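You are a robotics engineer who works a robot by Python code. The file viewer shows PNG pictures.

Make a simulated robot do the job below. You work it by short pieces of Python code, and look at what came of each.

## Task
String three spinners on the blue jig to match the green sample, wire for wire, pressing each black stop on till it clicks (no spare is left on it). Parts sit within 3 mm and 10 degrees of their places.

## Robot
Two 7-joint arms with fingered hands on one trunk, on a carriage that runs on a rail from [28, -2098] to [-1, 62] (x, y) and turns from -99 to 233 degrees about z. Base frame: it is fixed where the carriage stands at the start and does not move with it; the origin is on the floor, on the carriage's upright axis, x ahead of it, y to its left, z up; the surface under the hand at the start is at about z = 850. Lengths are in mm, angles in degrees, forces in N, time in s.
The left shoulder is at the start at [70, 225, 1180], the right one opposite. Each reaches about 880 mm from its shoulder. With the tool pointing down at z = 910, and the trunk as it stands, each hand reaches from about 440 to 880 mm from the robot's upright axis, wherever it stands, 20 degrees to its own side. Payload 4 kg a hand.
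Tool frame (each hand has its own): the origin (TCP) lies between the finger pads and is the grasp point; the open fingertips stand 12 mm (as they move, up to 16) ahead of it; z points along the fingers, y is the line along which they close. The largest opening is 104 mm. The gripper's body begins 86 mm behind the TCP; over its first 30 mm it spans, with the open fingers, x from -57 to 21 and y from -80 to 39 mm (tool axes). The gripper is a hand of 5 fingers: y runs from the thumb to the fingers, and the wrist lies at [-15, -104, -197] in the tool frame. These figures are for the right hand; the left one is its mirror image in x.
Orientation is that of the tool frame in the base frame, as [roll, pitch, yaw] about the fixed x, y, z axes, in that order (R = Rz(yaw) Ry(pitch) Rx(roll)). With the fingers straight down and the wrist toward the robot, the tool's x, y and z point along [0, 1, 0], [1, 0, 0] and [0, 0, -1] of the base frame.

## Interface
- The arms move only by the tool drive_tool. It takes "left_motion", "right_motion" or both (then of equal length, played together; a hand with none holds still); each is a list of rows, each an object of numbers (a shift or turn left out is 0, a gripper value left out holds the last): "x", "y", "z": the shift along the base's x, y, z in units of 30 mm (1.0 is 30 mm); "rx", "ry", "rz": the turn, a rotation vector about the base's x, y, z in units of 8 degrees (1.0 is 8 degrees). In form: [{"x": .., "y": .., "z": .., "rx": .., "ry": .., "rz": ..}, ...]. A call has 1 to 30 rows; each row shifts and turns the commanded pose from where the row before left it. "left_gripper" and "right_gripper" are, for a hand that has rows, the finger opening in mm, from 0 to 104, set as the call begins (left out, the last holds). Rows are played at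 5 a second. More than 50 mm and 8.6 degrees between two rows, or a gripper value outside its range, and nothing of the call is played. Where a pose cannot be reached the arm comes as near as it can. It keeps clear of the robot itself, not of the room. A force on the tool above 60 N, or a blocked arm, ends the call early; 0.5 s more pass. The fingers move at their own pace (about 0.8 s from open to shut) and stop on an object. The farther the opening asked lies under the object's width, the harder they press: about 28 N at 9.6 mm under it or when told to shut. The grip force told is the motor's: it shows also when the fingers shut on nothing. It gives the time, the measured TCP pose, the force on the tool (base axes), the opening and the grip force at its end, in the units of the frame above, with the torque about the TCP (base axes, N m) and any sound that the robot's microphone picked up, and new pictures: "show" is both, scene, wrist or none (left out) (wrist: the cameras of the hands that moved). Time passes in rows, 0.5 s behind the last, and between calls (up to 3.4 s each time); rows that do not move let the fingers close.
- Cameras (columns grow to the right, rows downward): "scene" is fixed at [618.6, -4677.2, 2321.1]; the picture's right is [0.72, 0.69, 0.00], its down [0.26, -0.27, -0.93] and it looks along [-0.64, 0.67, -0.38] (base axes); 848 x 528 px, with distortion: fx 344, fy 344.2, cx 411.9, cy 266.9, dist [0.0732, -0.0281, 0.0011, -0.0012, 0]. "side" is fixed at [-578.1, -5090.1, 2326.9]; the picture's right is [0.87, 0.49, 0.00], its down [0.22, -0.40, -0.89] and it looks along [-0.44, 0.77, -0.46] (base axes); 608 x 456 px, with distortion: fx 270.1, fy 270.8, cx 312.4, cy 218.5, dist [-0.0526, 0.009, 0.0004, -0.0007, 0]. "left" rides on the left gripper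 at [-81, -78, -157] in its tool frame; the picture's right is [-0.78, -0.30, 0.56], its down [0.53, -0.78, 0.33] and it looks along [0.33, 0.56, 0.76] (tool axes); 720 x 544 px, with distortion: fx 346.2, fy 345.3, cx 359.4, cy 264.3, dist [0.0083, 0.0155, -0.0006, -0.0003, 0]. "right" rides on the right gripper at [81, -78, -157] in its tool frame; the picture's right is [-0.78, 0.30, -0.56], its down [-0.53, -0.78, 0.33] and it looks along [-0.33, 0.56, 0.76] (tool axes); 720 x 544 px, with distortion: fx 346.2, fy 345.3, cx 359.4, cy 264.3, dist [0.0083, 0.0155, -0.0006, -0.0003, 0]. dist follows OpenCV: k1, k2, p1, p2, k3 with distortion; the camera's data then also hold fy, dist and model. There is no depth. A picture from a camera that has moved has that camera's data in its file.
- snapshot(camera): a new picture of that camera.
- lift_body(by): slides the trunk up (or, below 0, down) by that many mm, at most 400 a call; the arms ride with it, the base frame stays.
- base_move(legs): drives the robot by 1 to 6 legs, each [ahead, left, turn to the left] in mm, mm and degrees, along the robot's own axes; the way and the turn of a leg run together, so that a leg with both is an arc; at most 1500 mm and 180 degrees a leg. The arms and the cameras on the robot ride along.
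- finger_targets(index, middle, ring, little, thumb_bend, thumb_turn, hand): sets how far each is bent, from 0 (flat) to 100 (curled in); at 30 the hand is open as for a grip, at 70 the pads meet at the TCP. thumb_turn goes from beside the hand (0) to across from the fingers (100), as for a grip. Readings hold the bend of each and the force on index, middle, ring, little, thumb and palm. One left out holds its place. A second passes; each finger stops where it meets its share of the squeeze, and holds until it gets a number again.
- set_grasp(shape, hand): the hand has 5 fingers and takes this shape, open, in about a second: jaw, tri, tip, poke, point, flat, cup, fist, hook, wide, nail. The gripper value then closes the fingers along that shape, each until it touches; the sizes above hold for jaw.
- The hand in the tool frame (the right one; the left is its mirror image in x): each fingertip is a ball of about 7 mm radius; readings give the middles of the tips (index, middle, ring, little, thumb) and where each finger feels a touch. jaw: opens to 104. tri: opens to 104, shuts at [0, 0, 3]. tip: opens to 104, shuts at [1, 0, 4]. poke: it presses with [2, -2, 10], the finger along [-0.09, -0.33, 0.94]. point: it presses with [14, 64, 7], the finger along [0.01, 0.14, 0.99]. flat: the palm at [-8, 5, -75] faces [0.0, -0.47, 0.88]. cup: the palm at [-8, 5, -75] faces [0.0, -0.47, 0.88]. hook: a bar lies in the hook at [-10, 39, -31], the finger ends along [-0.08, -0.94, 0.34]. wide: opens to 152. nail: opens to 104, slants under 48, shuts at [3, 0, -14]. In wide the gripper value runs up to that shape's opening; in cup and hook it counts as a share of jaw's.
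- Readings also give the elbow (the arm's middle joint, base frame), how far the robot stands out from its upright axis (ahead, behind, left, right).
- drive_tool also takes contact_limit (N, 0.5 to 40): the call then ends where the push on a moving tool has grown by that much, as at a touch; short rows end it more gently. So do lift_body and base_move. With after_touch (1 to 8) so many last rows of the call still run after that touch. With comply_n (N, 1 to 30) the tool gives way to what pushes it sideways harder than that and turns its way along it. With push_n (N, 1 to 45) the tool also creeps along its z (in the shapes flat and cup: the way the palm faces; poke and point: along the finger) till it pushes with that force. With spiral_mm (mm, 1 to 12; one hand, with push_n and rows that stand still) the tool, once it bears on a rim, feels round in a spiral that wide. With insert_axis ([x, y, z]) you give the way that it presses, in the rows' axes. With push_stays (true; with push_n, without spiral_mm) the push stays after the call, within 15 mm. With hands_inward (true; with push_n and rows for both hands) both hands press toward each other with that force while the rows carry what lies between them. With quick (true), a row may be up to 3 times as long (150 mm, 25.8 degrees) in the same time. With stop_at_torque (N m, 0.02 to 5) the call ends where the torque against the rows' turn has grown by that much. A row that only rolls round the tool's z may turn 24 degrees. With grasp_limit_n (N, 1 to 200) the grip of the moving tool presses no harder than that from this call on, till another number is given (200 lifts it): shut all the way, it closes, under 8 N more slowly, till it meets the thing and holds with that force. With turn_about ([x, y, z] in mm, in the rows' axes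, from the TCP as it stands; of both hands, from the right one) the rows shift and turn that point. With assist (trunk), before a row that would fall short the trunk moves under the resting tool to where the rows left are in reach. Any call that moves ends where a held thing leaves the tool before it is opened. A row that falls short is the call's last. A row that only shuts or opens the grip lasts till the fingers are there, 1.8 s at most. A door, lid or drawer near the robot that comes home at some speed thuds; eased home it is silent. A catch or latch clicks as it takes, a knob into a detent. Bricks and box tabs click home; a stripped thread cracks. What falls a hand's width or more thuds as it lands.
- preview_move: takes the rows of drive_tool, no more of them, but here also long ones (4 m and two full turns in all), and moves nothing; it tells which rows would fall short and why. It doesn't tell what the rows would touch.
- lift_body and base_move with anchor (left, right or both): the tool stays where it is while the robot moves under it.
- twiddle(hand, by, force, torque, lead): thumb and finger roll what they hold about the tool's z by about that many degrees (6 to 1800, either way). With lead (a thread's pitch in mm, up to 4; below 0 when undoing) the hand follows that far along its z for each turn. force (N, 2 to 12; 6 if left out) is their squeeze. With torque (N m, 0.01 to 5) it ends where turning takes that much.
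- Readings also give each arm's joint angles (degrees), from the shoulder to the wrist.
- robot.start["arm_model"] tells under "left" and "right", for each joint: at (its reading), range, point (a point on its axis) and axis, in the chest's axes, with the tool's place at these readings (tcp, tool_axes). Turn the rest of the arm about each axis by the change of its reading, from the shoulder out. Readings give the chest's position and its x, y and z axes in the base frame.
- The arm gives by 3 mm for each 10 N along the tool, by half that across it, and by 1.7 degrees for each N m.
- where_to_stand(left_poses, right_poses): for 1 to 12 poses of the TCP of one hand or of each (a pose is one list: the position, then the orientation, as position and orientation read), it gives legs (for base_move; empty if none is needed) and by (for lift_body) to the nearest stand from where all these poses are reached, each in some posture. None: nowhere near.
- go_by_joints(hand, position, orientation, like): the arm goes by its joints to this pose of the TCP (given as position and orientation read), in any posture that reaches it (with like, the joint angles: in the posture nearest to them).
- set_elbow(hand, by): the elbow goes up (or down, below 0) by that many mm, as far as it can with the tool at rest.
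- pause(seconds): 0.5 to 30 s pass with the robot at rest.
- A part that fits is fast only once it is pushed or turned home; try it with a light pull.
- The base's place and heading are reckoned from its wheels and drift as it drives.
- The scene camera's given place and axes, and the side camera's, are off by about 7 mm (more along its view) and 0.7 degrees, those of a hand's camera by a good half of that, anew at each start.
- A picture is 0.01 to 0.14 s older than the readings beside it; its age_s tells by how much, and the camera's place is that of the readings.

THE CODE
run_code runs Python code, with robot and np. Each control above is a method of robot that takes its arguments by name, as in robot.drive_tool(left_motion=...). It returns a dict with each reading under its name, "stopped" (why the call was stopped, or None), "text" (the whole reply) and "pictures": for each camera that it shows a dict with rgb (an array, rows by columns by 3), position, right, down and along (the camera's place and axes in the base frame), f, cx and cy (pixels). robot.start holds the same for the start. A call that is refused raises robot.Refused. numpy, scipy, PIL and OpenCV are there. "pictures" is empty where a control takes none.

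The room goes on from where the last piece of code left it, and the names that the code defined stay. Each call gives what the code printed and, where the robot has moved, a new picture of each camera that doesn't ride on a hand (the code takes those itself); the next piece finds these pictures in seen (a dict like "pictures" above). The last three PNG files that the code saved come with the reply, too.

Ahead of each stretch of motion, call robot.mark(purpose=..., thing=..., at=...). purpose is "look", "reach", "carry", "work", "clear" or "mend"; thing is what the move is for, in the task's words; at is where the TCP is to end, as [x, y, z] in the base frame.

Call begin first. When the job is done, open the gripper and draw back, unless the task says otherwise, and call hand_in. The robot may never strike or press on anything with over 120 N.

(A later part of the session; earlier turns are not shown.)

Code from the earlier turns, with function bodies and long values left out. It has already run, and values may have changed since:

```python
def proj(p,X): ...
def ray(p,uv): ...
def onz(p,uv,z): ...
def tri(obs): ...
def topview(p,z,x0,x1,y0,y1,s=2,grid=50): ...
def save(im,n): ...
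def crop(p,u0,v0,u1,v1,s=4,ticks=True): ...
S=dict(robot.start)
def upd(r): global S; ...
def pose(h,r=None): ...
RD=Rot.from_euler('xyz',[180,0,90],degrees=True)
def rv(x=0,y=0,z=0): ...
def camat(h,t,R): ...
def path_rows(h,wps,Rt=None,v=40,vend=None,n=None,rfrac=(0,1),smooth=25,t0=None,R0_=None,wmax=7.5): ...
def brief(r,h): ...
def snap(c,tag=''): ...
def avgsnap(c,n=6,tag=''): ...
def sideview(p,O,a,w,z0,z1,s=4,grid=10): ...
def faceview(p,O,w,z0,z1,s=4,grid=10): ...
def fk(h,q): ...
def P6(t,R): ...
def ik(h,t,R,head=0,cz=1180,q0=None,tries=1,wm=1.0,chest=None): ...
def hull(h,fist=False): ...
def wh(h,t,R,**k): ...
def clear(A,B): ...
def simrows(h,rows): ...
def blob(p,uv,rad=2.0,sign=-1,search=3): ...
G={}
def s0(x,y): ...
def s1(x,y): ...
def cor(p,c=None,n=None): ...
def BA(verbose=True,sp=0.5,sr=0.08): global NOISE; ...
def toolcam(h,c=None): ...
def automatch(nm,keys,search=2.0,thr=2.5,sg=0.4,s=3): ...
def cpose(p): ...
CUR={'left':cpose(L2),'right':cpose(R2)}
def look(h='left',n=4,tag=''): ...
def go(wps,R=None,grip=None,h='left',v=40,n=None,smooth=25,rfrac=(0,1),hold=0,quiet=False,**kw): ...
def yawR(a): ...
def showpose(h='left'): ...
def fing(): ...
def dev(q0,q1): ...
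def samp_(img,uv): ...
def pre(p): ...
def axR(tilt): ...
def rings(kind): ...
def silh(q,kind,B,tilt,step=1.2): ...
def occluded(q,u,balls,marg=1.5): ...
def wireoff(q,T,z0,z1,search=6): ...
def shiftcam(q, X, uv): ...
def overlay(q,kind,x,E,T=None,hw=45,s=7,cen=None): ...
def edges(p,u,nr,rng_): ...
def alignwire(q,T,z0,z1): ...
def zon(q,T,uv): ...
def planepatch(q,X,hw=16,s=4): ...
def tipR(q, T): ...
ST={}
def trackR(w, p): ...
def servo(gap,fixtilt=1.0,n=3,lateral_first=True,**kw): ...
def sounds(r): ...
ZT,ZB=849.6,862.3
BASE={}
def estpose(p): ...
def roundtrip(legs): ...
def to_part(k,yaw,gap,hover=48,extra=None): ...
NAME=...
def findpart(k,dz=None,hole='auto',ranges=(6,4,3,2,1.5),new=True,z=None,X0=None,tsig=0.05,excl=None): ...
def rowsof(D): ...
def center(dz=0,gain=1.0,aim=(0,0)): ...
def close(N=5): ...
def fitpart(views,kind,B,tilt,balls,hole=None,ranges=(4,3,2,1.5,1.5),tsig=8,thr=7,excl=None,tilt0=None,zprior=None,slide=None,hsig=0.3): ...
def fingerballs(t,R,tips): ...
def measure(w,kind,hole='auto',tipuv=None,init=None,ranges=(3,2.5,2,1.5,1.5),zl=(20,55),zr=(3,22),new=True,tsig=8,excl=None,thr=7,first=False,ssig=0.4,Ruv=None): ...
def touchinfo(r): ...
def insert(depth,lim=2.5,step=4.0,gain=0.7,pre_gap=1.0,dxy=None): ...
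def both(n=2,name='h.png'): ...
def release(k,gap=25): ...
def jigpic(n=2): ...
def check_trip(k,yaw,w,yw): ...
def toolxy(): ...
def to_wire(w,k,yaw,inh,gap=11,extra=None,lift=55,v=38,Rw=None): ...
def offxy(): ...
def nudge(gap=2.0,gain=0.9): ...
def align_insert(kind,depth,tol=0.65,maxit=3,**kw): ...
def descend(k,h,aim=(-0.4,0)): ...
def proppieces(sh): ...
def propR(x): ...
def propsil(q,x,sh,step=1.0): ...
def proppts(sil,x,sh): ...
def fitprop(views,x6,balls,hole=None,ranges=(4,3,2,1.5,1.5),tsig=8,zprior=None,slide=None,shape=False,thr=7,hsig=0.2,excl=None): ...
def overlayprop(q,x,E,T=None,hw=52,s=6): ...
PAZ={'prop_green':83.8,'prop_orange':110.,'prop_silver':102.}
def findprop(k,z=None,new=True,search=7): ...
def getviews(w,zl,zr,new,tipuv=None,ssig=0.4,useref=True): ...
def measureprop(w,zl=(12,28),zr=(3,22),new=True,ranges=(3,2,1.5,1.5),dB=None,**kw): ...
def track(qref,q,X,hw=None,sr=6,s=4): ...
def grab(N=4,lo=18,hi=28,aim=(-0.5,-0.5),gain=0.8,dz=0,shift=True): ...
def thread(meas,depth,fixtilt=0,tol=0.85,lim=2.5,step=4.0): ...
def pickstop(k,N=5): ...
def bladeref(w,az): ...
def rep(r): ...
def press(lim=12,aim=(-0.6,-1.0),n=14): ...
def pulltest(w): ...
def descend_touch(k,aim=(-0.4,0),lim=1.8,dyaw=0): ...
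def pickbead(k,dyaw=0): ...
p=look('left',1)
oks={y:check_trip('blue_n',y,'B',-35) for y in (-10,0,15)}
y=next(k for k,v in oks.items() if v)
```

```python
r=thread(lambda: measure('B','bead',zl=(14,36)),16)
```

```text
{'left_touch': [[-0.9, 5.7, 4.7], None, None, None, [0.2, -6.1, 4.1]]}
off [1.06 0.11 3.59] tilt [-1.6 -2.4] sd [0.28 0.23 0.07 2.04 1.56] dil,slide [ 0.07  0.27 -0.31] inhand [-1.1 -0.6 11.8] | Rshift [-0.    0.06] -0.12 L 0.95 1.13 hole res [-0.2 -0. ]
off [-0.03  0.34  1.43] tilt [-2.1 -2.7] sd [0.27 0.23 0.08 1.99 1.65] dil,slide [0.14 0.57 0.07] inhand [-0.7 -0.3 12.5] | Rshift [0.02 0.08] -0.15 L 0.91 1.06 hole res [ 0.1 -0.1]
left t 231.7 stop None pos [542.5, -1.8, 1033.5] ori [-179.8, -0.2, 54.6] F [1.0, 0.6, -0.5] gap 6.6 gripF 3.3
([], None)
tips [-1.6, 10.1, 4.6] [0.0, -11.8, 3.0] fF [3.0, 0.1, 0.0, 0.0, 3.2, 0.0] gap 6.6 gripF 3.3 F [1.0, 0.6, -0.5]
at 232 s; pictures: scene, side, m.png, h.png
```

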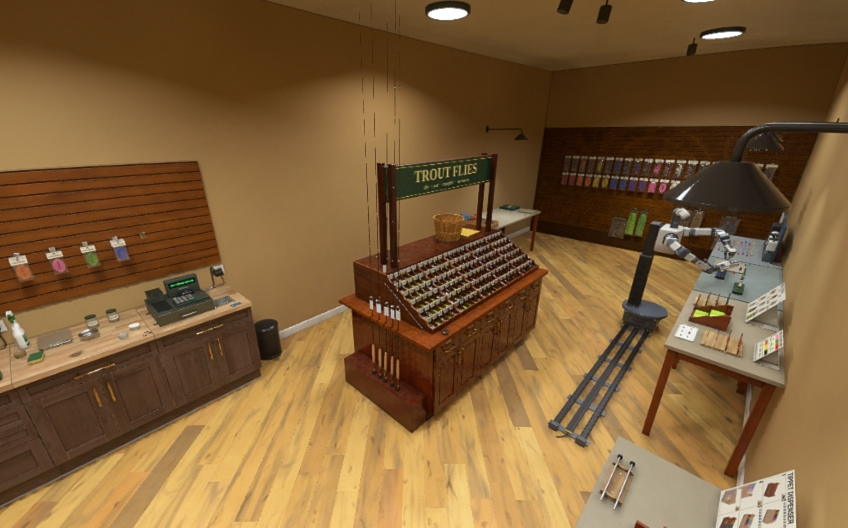

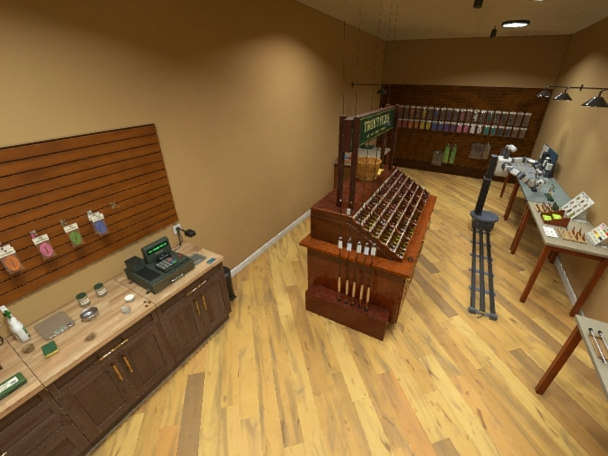

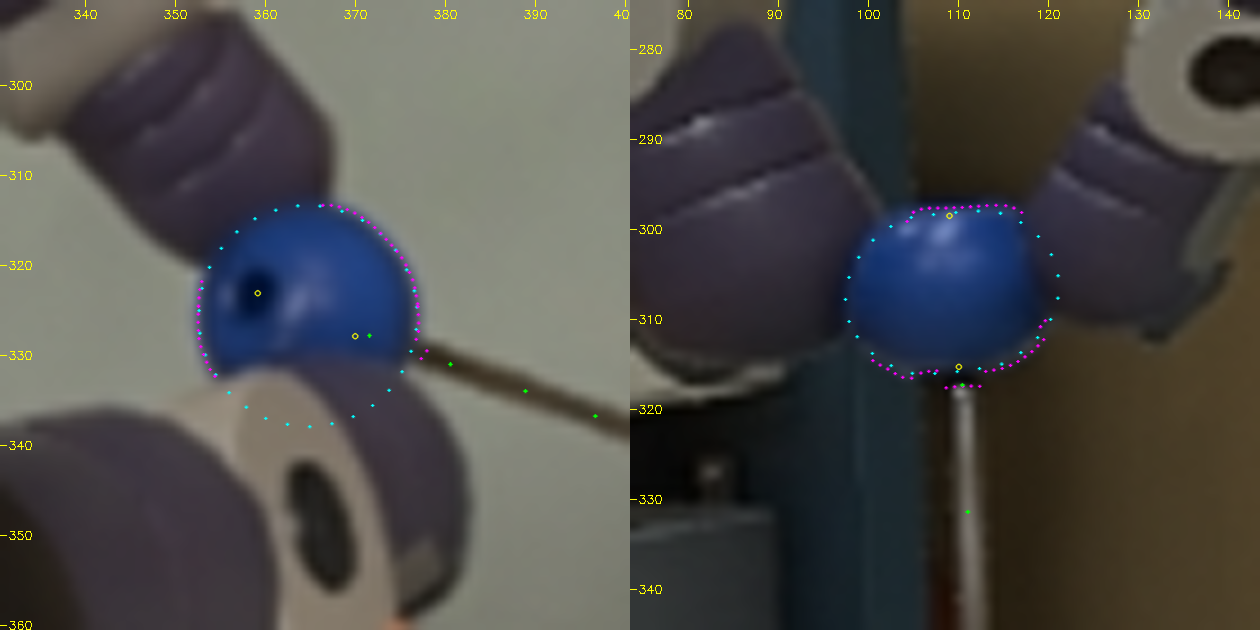

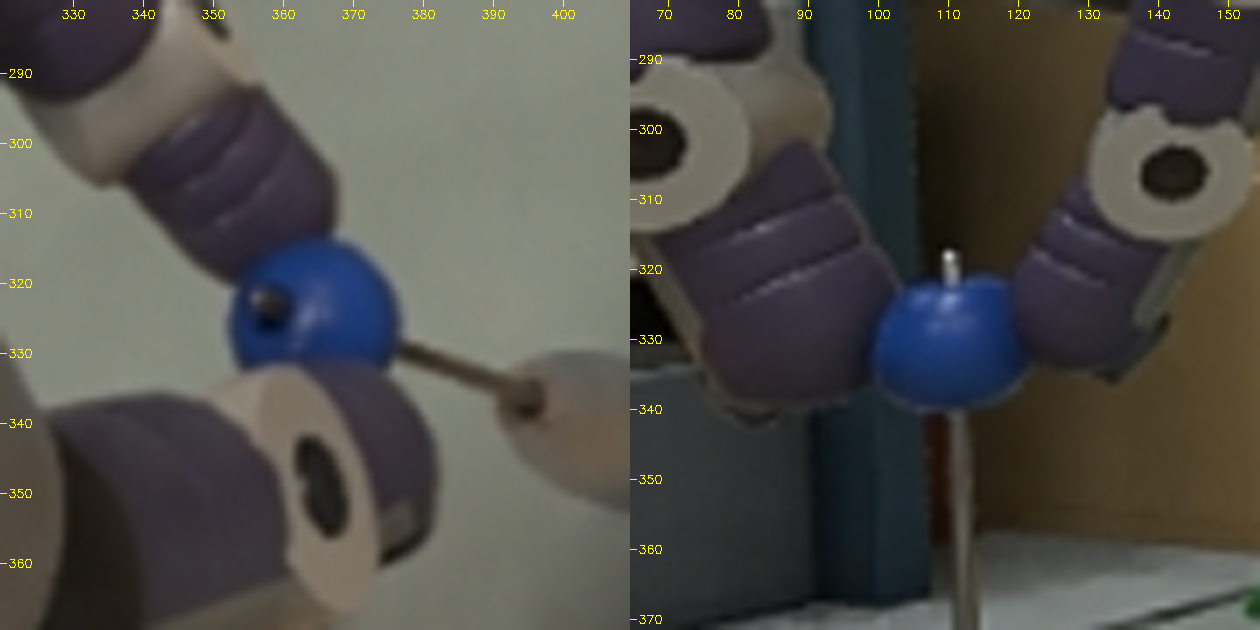

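```python
release('blue_n',22)
p=look('left',2); CUR['left']=estpose(p); pr=jigpic(); save(pr['rgb'],'a.png')
am=robot.start['arm_model']['left']; print({k:(v if k!='joints' else '') for k,v in am.items()} if isinstance(am,dict) else am)
print([ (j['range']) for j in am['joints']] if 'joints' in am else '')
b=BASE['prop_orange']; t,R=CUR['left']
for yaw in (-80,-100,-115,-130,-145,-160,20):
    legs=[([t[0],t[1],1082],R),([640,66,1082],yawR((yaw-35)/2)),([640,66,1060],yawR(yaw)),(b+[0,0,12],yawR(yaw))]
    tt,RR=CUR['left']; rows=[]
    for a_,R_ in legs:
        rows.append(dict(zip(('x','y','z','rx','ry','rz'),map(float,np.r_[(np.array(a_)-tt)/30,np.degrees((R_*RR.inv()).as_rotvec())/8])))); tt,RR=np.array(a_,float),R_
    print(yaw,robot.preview_move(left_motion=rows)['text'][:600].replace('\n',' | '))
```

```text
released ([], None) []
{'at': [23.73, 109.71, 24.95, 111.08, 111.76, -92.76, 28.2], 'range': [[-66.0, 170.0], [-23.0, 147.0], [-147.0, 147.0], [2.0, 144.0], [-164.0, 164.0], [-115.0, 115.0], [-172.0, 172.0]], 'point': [[70.0, 155.0, 0.0], [70.0, 225.0, 0.0], [56.1, 321.0, 31.5], [37.2, 542.2, 119.6], [108.5, 510.5, 188.8], [255.2, 407.9, 312.5], [288.3, 407.9, 268.6]], 'axis': [[0.0, -1.0, 0.0], [0.9154, 0.0, 0.4025], [0.1358, -0.9414, -0.3088], [0.7297, 0.3058, -0.6115], [-0.6741, 0.4713, -0.5687], [-0.3767, -0.8817, -0.2842], [-0.6022, -0.0001, 0.7984]], 'slides': [False, False, False, False, False, False, False], 'tcp': [359.8, 392.9, 115.3], 'tool_axes': [[-0.0006, 1.0, -0.0004], [1.0, 0.0006, 0.0004], [0.0004, -0.0004, -1.0]]}

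-80 every row is in reach | left fingertips at the last pose, as now bent (base frame): [[639.0, 50.0, 857.0], [644.0, 73.0, 909.0], [660.0, 79.0, 917.0], [671.0, 82.0, 923.0], [633.0, 86.0, 857.0]]
-100 every row is in reach | left fingertips at the last pose, as now bent (base frame): [[633.0, 50.0, 857.0], [646.0, 70.0, 909.0], [662.0, 70.0, 917.0], [674.0, 69.0, 923.0], [639.0, 86.0, 857.0]]
-115 every row is in reach | left fingertips at the last pose, as now bent (base frame): [[629.0, 51.0, 857.0], [646.0, 67.0, 909.0], [662.0, 63.0, 917.0], [673.0, 59.0, 923.0], [644.0, 85.0, 857.0]]
-130 every row is in reach | left fingertips at the last pose, as now bent (base frame): [[625.0, 53.0, 857.0], [646.0, 65.0, 909.0], [660.0, 57.0, 917.0], [670.0, 50.0, 923.0], [648.0, 82.0, 857.0]]
-145 left hand would fall short: row 3, 4 (row 3: joint 4, 6 at its end (1 is at the shoulder); short by 5.0 mm and 13.0 degrees; no clear posture reaches the last pose from here; it does with the tool turned by [17.0, -24.0, 0.0] degrees about the base axes; with assist the robot looks for a place from which the rows are in reach) | left fingertips at the last pose, as now bent (base frame): [[621.0, 57.0, 857.0], [645.0, 62.0, 909.0], [656.0, 51.0, 917.0], [664.0, 42.0, 923.0], [652.0, 78.0, 857.0]]
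-160 left hand would fall short: row 3, 4 (row 3: joint 6 at its end (1 is at the shoulder); short by 10.0 mm and 28.0 degrees; no clear posture reaches the last pose from here; it does with the tool turned by [10.0, -28.0, 0.0] degrees about the base axes; with assist the robot looks for a place from which the rows are in reach) | left fingertips at the last pose, as now bent (base frame): [[619.0, 61.0, 857.0], [643.0, 60.0, 909.0], [651.0, 46.0, 917.0], [656.0, 35.0, 923.0], [654.0, 74.0, 857.0]]
20 every row is in reach | left fingertips at the last pose, as now bent (base frame): [[653.0, 74.0, 857.0], [629.0, 74.0, 909.0], [621.0, 88.0, 917.0], [616.0, 99.0, 923.0], [618.0, 61.0, 857.0]]
at 233 s; pictures: scene, side, r.png, a.png
```

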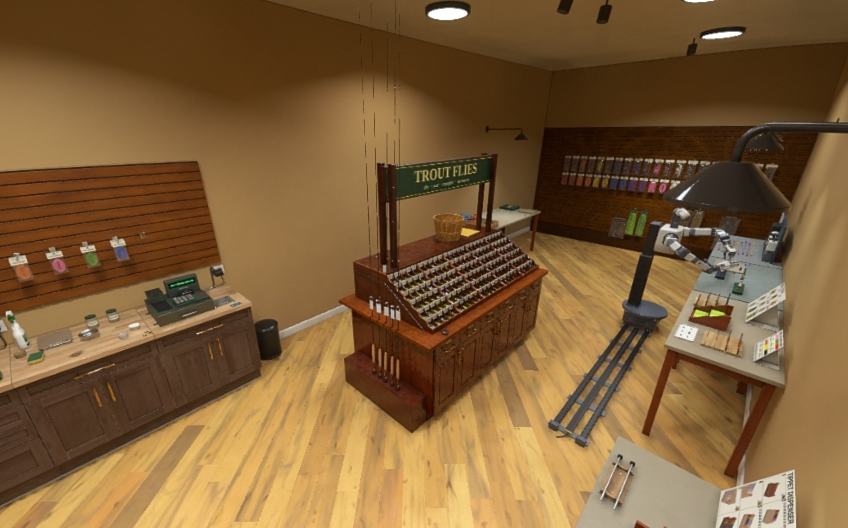

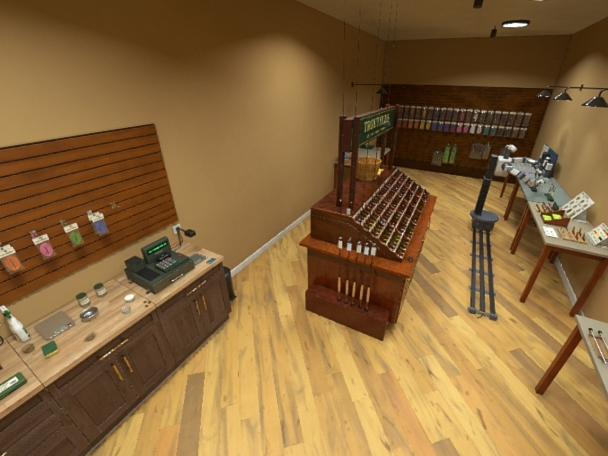

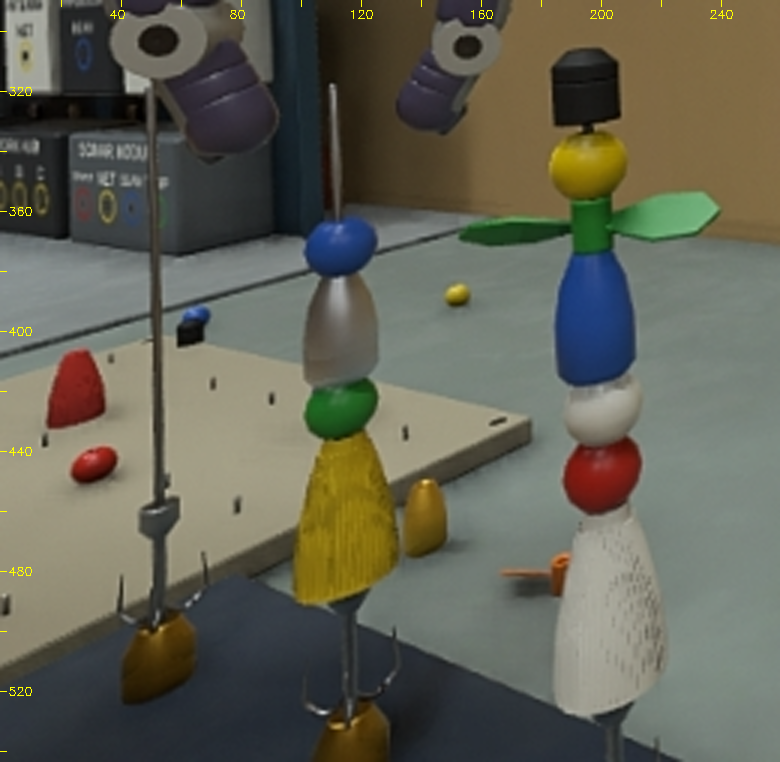

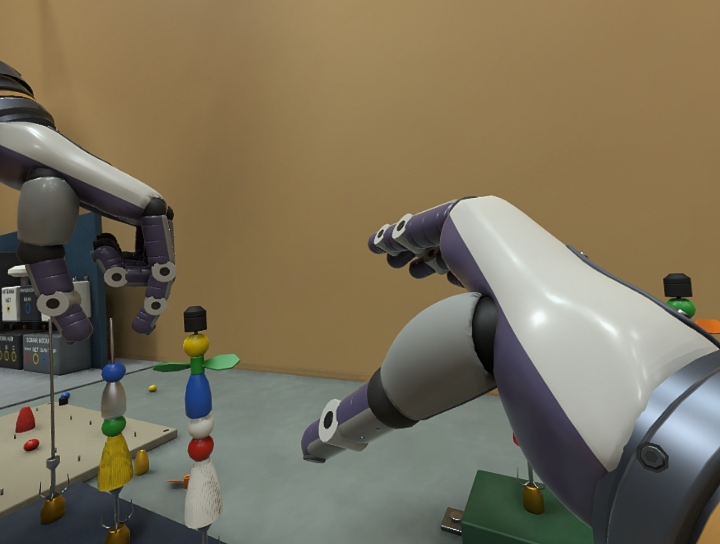

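```python
b=BASE['prop_orange']; t,R=CUR['left']; T=G['tipB']
for yw in (-124,-135):
  print(roundtrip([([t[0],t[1],1078],R),([610,45,1075],yawR(-80)),([636,66,980],yawR(-125)),(b+[0,0,30],yawR(-130)),(b+[0,0,11],yawR(-130)),([634,64,1000],yawR(-130)),([600,40,1075],yawR(yw)),(T+[0,0,35],yawR(yw)),(T+[0,0,-20],yawR(yw)),(T+[0,0,45],yawR(yw)),([560,165,1078],yawR(-60)),(BASE['green_l']+[0,0,60],yawR(0))]))
robot.mark(purpose='reach',thing=NAME['prop_orange'],at=[636.,66.,862.])
r=go([[t[0],t[1],1078],[615,48,1078],[636,66,1000],b+[0,0,44]],yawR(-130),grip=18,v=30,smooth=25,rfrac=(0.08,0.85))
print(S['left_joint angles'],S.get('left_elbow'),[k for k in S if 'elbow' in k])
x=findprop('prop_orange')
save(ST['pL']['rgb'],'l.png'); save(look('right',1)['rgb'],'a.png')
```

```text
every row is in reach
every row is in reach
left t 237.5 stop None pos [637.0, 67.8, 892.1] ori [-180.0, 0.1, -39.5] F [-0.2, -0.4, 0.1] gap 16.0 gripF 0.1
[79.3, 2.0, -74.1, 20.3, 106.3, -99.2, -110.5] [406.4, 218.1, 1124.7] ['left_elbow', 'right_elbow']
prop_orange at [636.72  66.3  849.6 ] az 110.0 tool [ 1.26  1.01 43.34] tcp [636.5  67.9 892.9] rot [-2.000e-01  1.000e-01 -1.295e+02]
at 238 s; pictures: scene, side, m.png, l.png, a.png
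```

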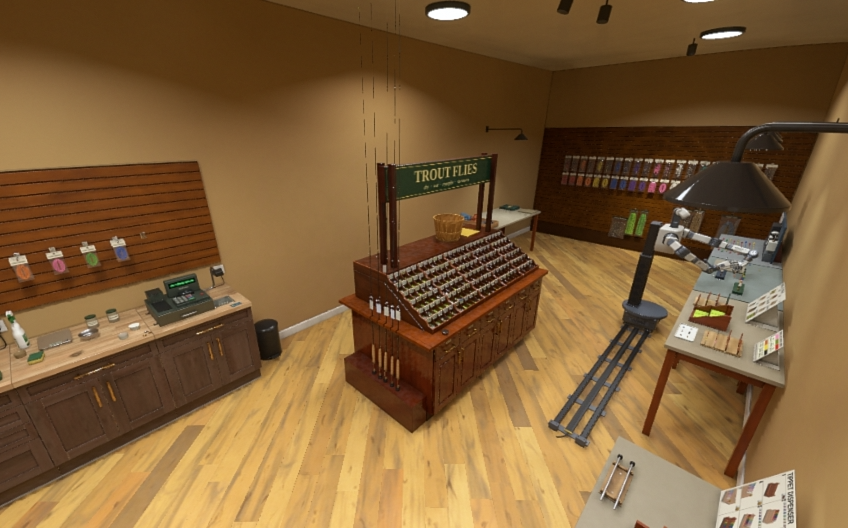

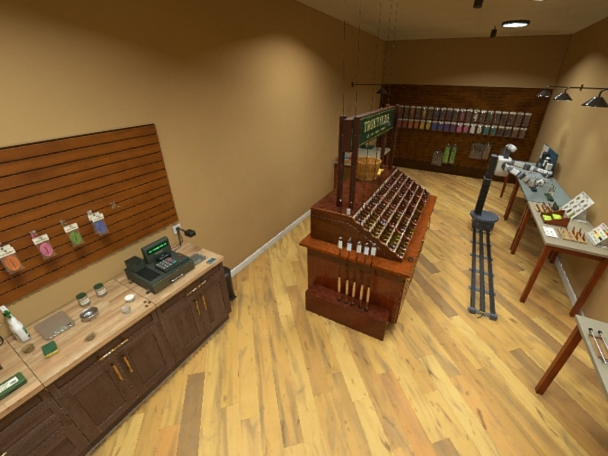

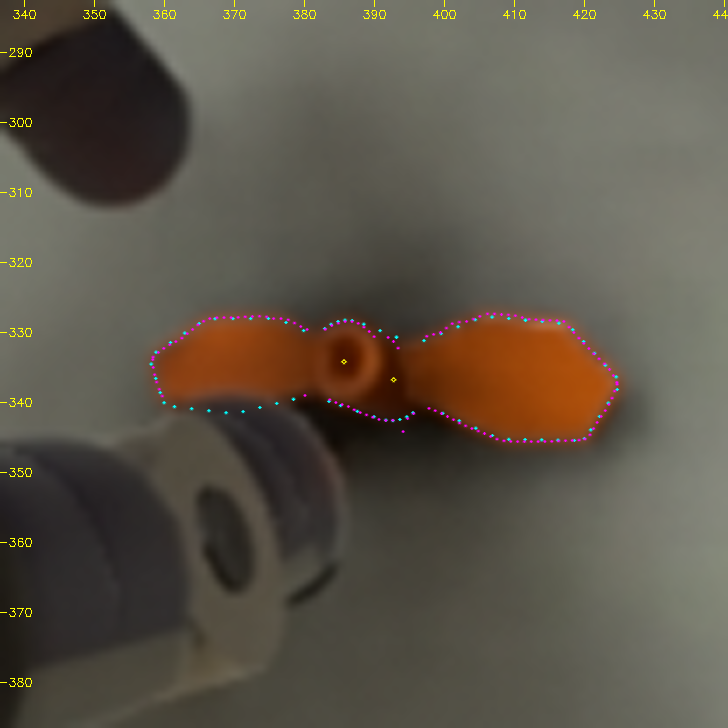

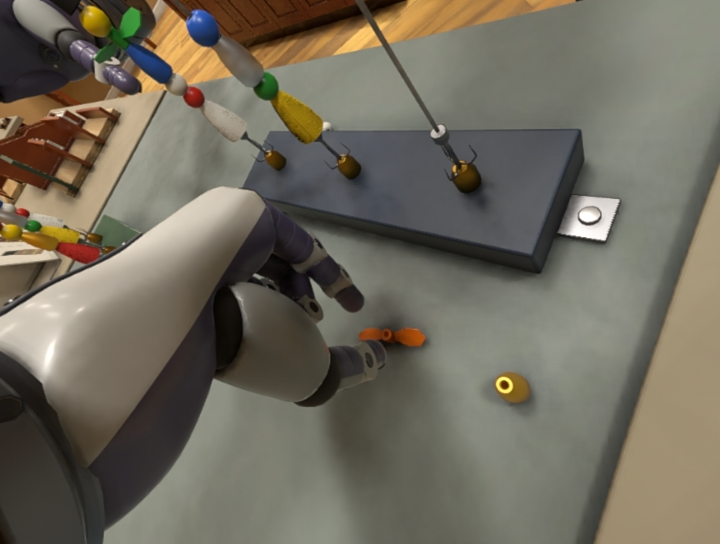

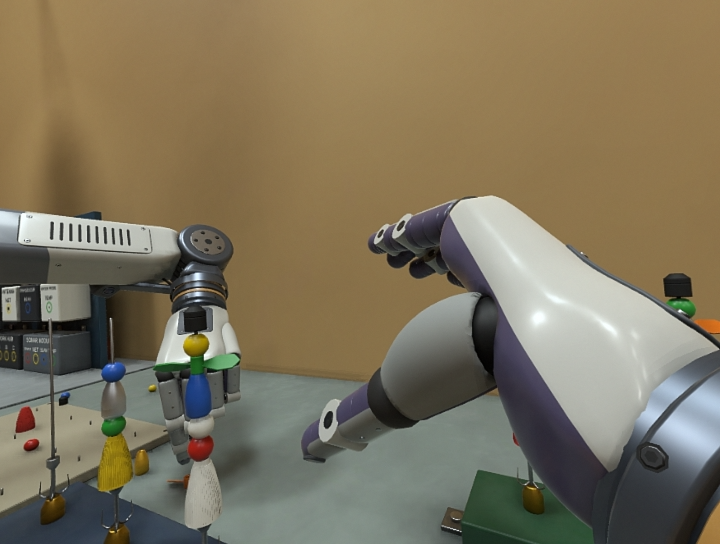

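```python
q=ST['fq']; print('gold',onz(q,(504.5,384),ZT+24).round(1))
r=descend_touch('prop_orange',aim=(-0.5,-0.5))
x=findprop('prop_orange',z=ZT+12.2); print(toolxy(),S['left_joint angles'])
```

```text
gold [632.3 141.6 873.6]
([], "stopped in row 9 (left hand): the force on the tool changed by as much as was asked; the commanded pose now lies on the row's line, as far along as the tool got") [636.5, 63.3, 862.6] None
tips [-0.3, 15.5, 4.2] [-0.2, -18.0, 3.7] fF [0.0, 0.1, 0.1, 0.0, 0.0, 0.0] gap 18.8 gripF 0.0 F [0.3, -0.3, 0.6]
prop_orange at [640.27  66.48 849.6 ] az 104.3 tool [ 2.44 -4.   12.2 ] tcp [635.9  64.9 861.8] rot [-1.000e-01  2.000e-01 -1.296e+02]
[ 2.44027907 -4.0018238  12.19522211] [78.3, -3.4, -75.2, 9.4, 105.7, -98.3, -117.2]
at 240 s; pictures: scene, side, m.png
```

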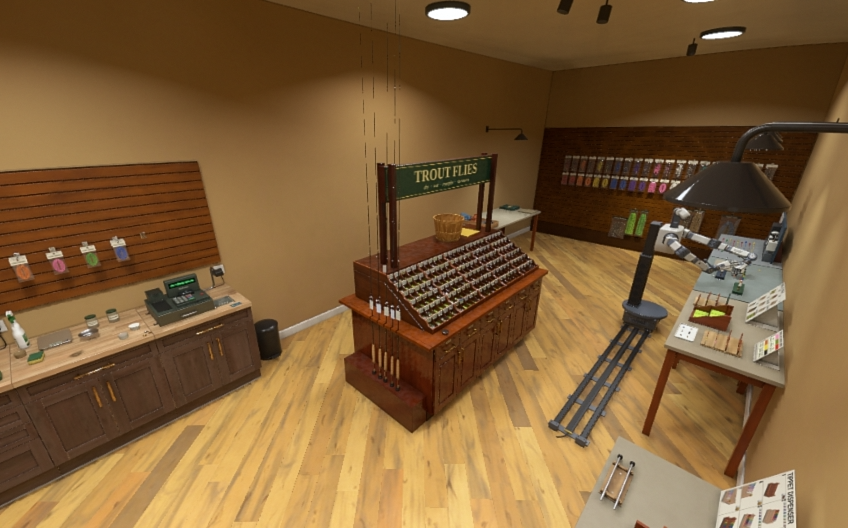

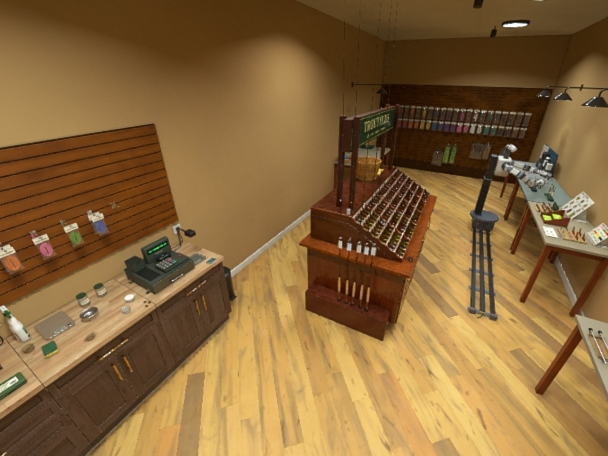

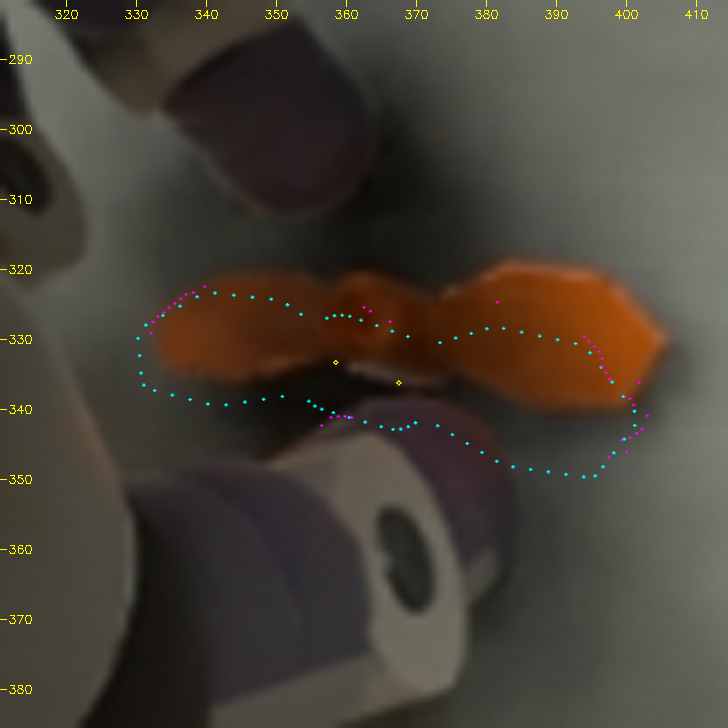

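```python
def findprop(k,z=None,new=True,search=5,hole=None):
    if new: ST['pL']=look(tag='find '+k)
    p=ST['pL']; t,R=estpose(p)
    if z is not None: t[2]=z
    q=cor(p); q['position']=t+R.apply(toolcam('left')['position']); B=BASE[k].copy()
    if hole is None: hole,c=blob(p,proj(q,B+[0,0,9.1])[0],rad=3,search=search)
    hole=np.array(hole,float); B[:2]=onz(q,hole,B[2]+9.1)[:2]
    x,sd,E=fitprop([q],np.r_[B,0,0,PAZ[k]],fingerballs(t,R,S['left_fingertips']),None,tsig=0.05,zprior=B[2],ranges=(3,2,1.5))
    CUR['left']=(t,R); ST.update(fx=x,fq=q,k=k); PAZ[k]=x[5]
    print(k,'at',x[:3].round(2),'az',x[5].round(1),'tool',R.inv().apply(x[:3]-t).round(2),'tcp',t.round(1),'rot',np.degrees((R*RD.inv()).as_rotvec()).round(1))
    save(overlayprop(q,x,E[0],s=7),'m.png'); return x
PAZ['prop_orange']=110.
x=findprop('prop_orange',z=ZT+12.2,new=False,hole=(362.5,326.5))
```

```text
prop_orange at [636.58  66.64 849.6 ] az 110.1 tool [-0.51 -1.77 12.2 ] tcp [635.9  64.9 861.8] rot [-1.000e-01  2.000e-01 -1.296e+02]
at 240 s; pictures: m.png
```

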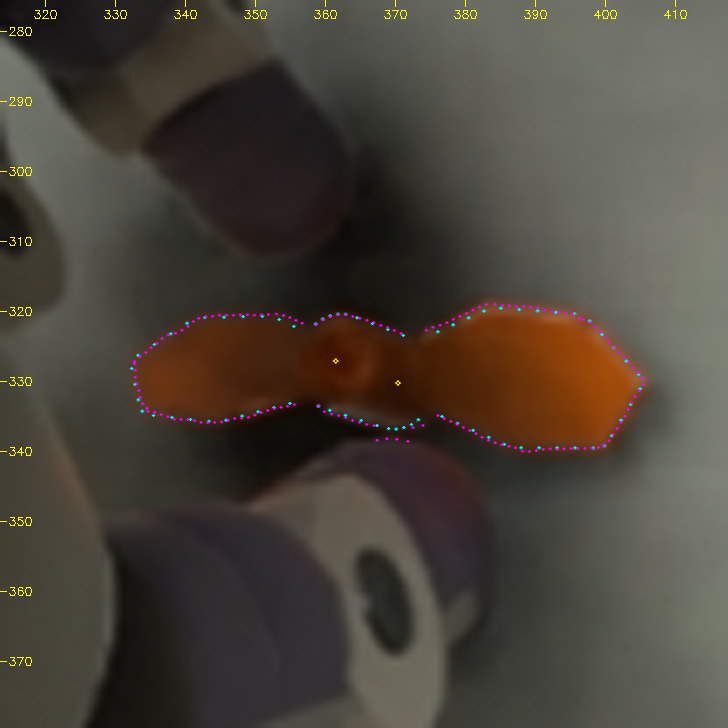

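```python
ok=grab(4,lo=13,hi=22,aim=(-0.5,-1.3),dz=-0.5)
p=ST['pheld']; save(np.hstack([crop(ST['pL'],325,290,415,360,7),crop(p,325,290,415,360,7)]),'g.png')
```

```text
tips [-0.5, 7.0, 4.5] [-0.2, -11.2, 3.0] fF [3.6, 0.1, 0.1, 0.1, 3.6, 0.0] gap 3.3 gripF 4.7 F [0.1, 0.1, 0.1]
touch [[-0.9, 2.6, 3.3], None, None, None, [-0.6, -5.0, 2.8]] t 241.9
span 18.2 mid -2.1 ok True
at 242 s; pictures: scene, side, g.png
```

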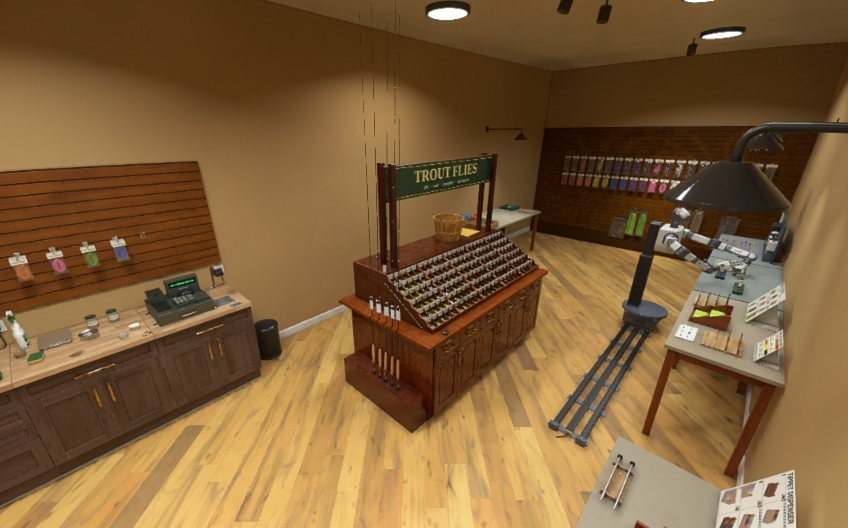

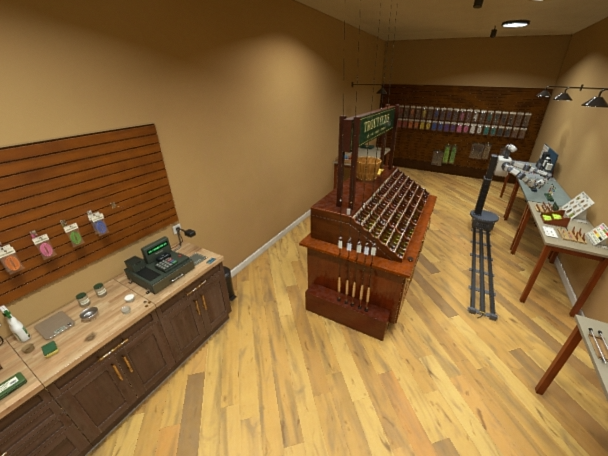

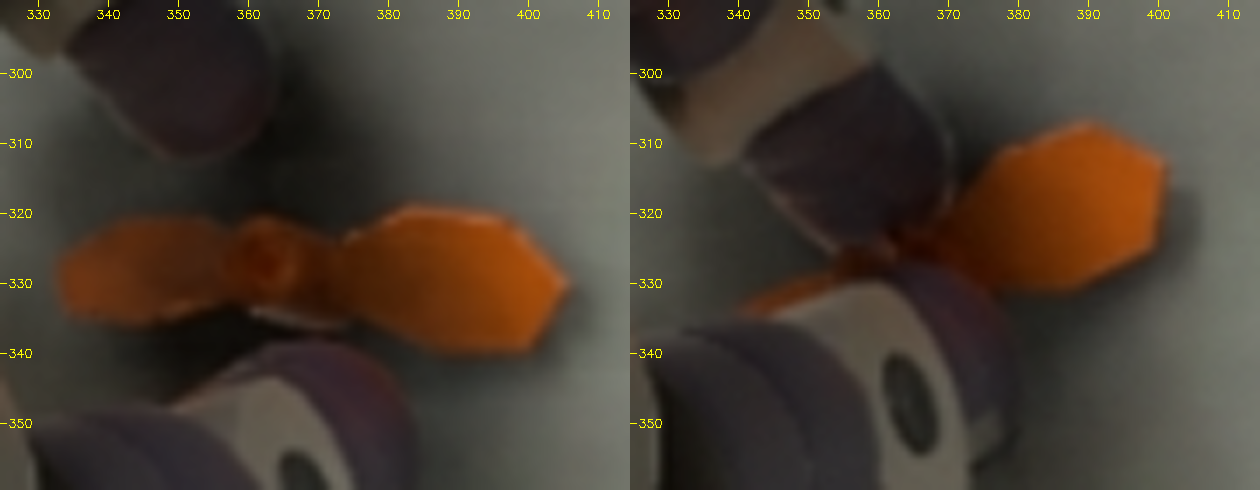

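```python
ST['pL']=look(tag='held'); p=ST['pL']; t,R=estpose(p); t[2]=ZT+12.0
q=cor(p); q['position']=t+R.apply(toolcam('left')['position'])
B0=t+R.apply([-0.5,-1.6,12.0])
x,sd,E=fitprop([q],np.r_[B0,0,0,134],fingerballs(t,R,S['left_fingertips']),None,tsig=1.5,zprior=ZT,ranges=(4,3,2,1.5))
print(x.round(2),sd.round(2),R.inv().apply(x[:3]-t).round(2)); save(overlayprop(q,x,E[0],s=7),'m.png')
ST['bladedir']=R.inv().apply(propR(x).apply([1,0,0])); INH=R.inv().apply(x[:3]-t); print(ST['bladedir'])
CUR['left']=estpose(p); T=G['tipB']
for yw in (-140,-148,32):
  print(yw,roundtrip([([634,64,1000],yawR(-125)),([600,40,1078],yawR((yw-130)/2)),(T+[0,0,35],yawR(yw)),(T+[0,0,-20],yawR(yw)),(T+[0,0,45],yawR(yw)),([560,165,1078],yawR(yw/2)),(BASE['green_l']+[0,0,60],yawR(0))])[:250])
  print(ik('left',T+[0,0,-15],yawR(yw),q0=S['left_joint angles'])[:3])
```

```text
[ 6.3716e+02  6.5010e+01  8.4960e+02 -8.4700e+00 -5.0000e-01  1.3470e+02
  5.1000e-01  0.0000e+00  1.9000e+00  1.2100e+01  5.5000e+00  1.9900e+01
  5.1000e+00  2.4000e+01  3.2500e+01  4.3000e+00  3.7000e+00  9.1000e+00] [0.16 0.13 0.02 1.82 1.26 0.46 0.08 1.  ] [ 2.39 -1.37 11.99]
[-0.989588   -0.10355312  0.0999617 ]
-140 every row is in reach
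(array([ 96.31720259,  12.977715  , -94.52196616,  62.16687109,
       133.8867671 , -90.75027555, -90.74683262]), np.float64(0.0013848039154541337), np.float64(24.249724449306314))
-148 every row is in reach
(array([ 94.45757227,  10.11342263, -91.1216909 ,  58.11190119,
       130.63487982, -97.61181713, -96.76816497]), np.float64(0.06063951794892777), np.float64(17.38818287257618))
32 every row is in reach
(array([ 116.8157957 ,    7.29372564, -113.18190317,   98.41612565,
         81.53499525,  -85.94629018,  120.46569603]), np.float64(0.012021848007392925), np.float64(29.05370981837224))
at 242 s; pictures: scene, side, m.png
```

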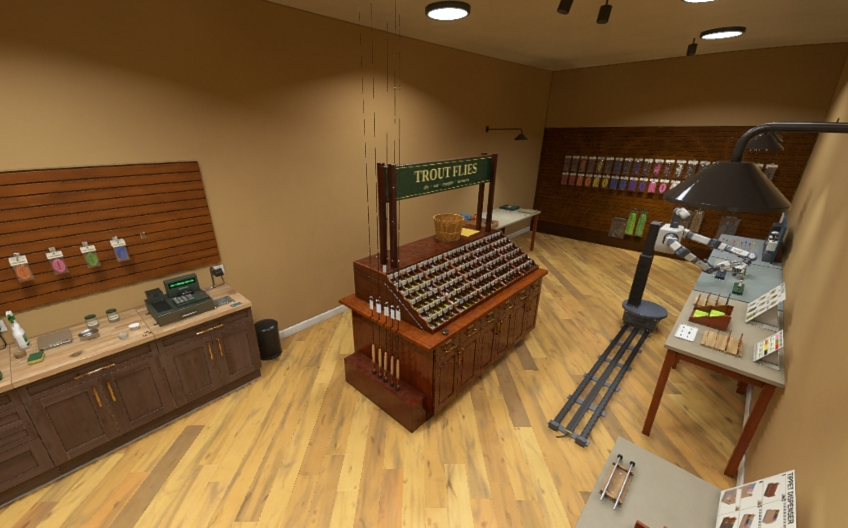

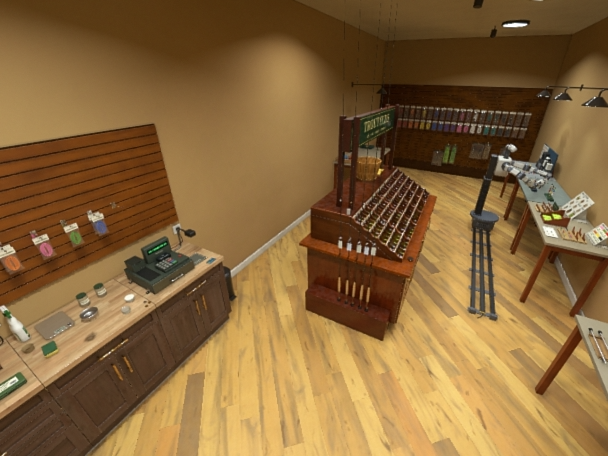

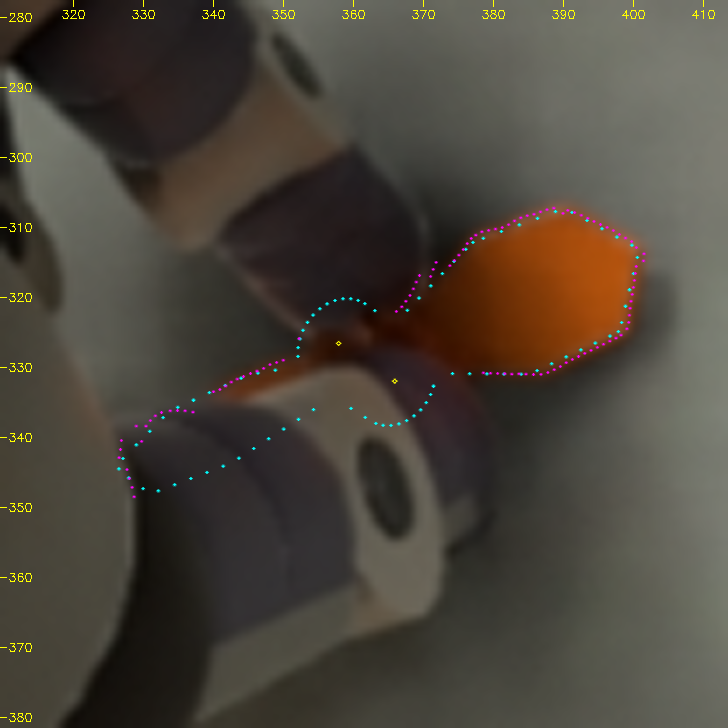

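```python
ST['bladedir']=np.array([-0.995,-0.1,0.0])
ok=to_wire('B','prop_orange',-147,[0,-1.6,12.2],gap=13,extra=[[630,60,1000],[600,40,1078]],v=28)
ST['pL']=look(tag='mB'); ST['pR']=look('right',tag='mB')
print(proj(cor(ST['pL']),G['tipB']))
save(np.hstack([crop(ST['pL'],325,290,415,380,7),crop(ST['pR'],65,255,155,345,7)]),'h.png'); save(ST['pL']['rgb'],'l.png')
```

```text
left t 245.2 stop None pos [540.2, -1.8, 1062.4] ori [-179.8, -0.2, -57.0] F [0.7, -0.5, -0.3] gap 3.4 gripF 4.2
{'left_touch': [[-0.7, 1.4, 3.7], None, None, None, [-1.2, -5.0, 3.1]]}
[92.8, 9.4, -79.0, 56.8, 123.7, -104.5, -91.0]
tips [-0.5, 7.0, 4.5] [-0.2, -11.2, 3.0] fF [3.5, 0.0, 0.1, 0.1, 3.5, 0.1] gap 3.4 gripF 4.2 F [0.7, -0.5, -0.3]
[[379.5088738  329.21197926]]
at 245 s; pictures: scene, side, h.png, l.png
```

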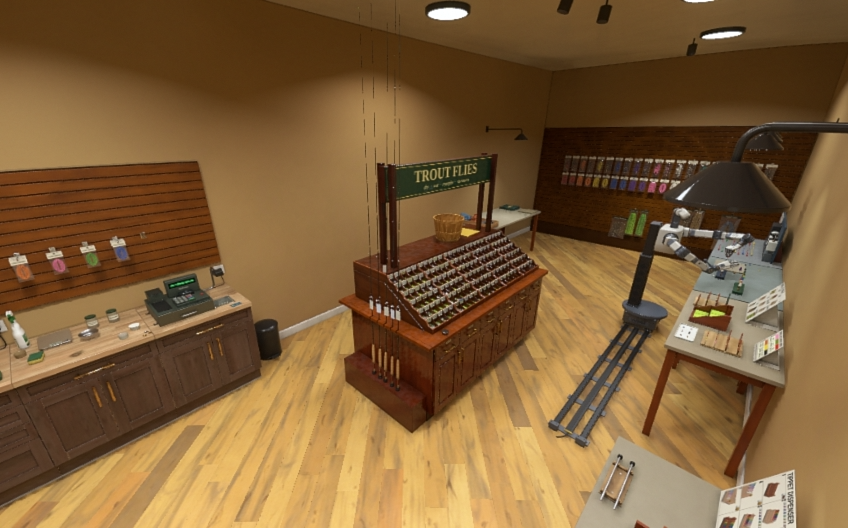

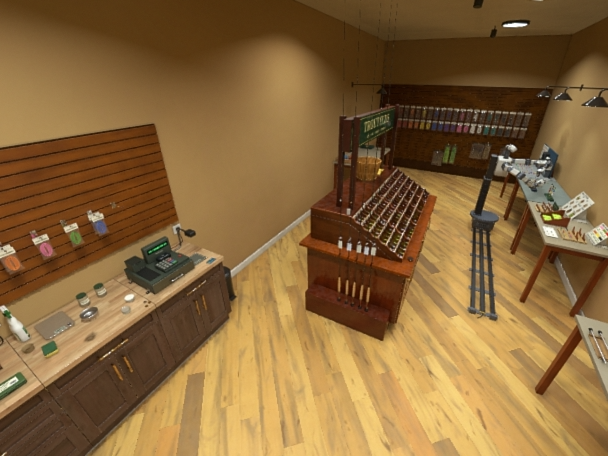

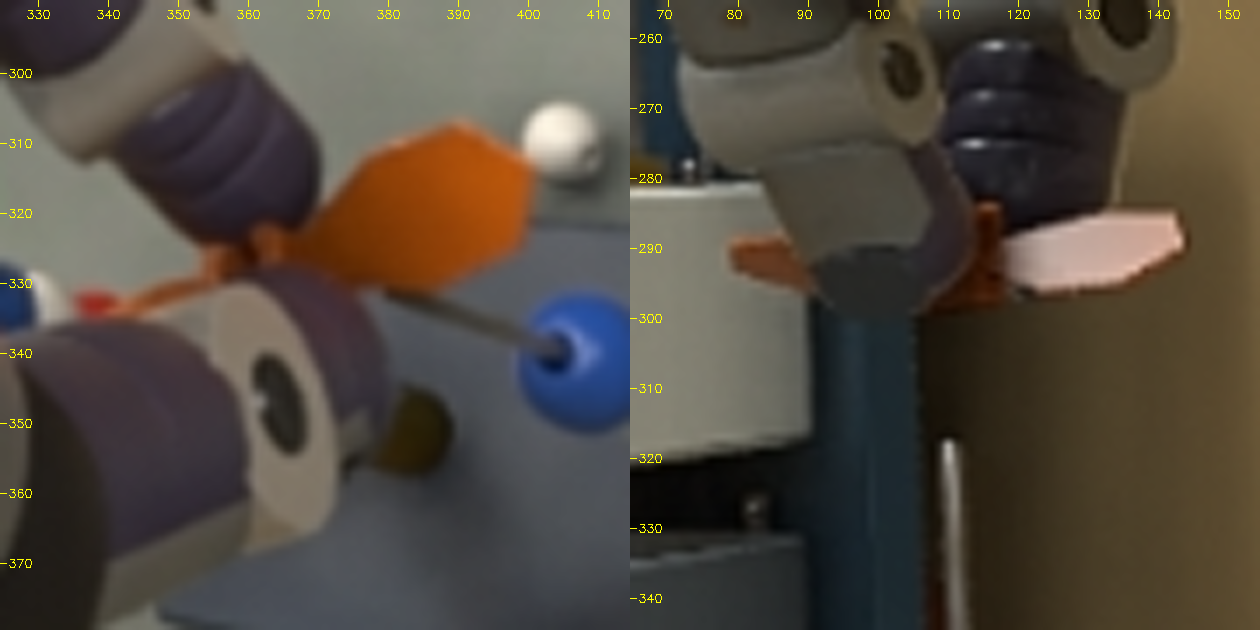

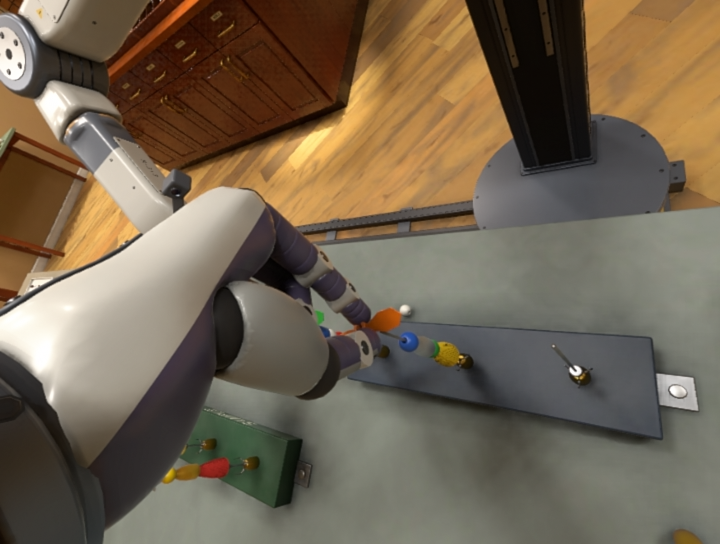

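```python
T=G['tipB']; pL=ST['pL']; pre(pL); q=cor(pL); t_,R_=estpose(pL); q['position']=t_+R_.apply(toolcam('left')['position'])
print(proj(q,T),proj(q,T-[0,0,33.5]),proj(q,T-[0,0,39.5]),proj(q,G['tipA']))
save(np.hstack([crop(pL,370,320,425,360,14),crop(pL,540,330,575,370,14)]),'l.png')
x=measureprop('B',zl=(5,27),zr=(3,22),new=False,tipuv=(380.2,330.8),ssig=0.5)
```

```text
[[380.26114563 329.87388453]] [[405.77920494 338.97223024]] [[409.76762646 340.39486836]] [[553.59381163 344.20790822]]
Rshift [-0.2   0.25] 0.09 L 0.0 0.35 camshift [-0.8  0.   0.1]
off [ 2.67  1.37 14.06] tilt,az [ -4.3  -2.2 114.6] sd [0.13 0.39 0.07 0.85 0.38 0.21] dil,slide [ 0.1  -0.05 -0.69] inhand [ 1.  -1.8 11.5]
at 245 s; pictures: l.png, m.png
```

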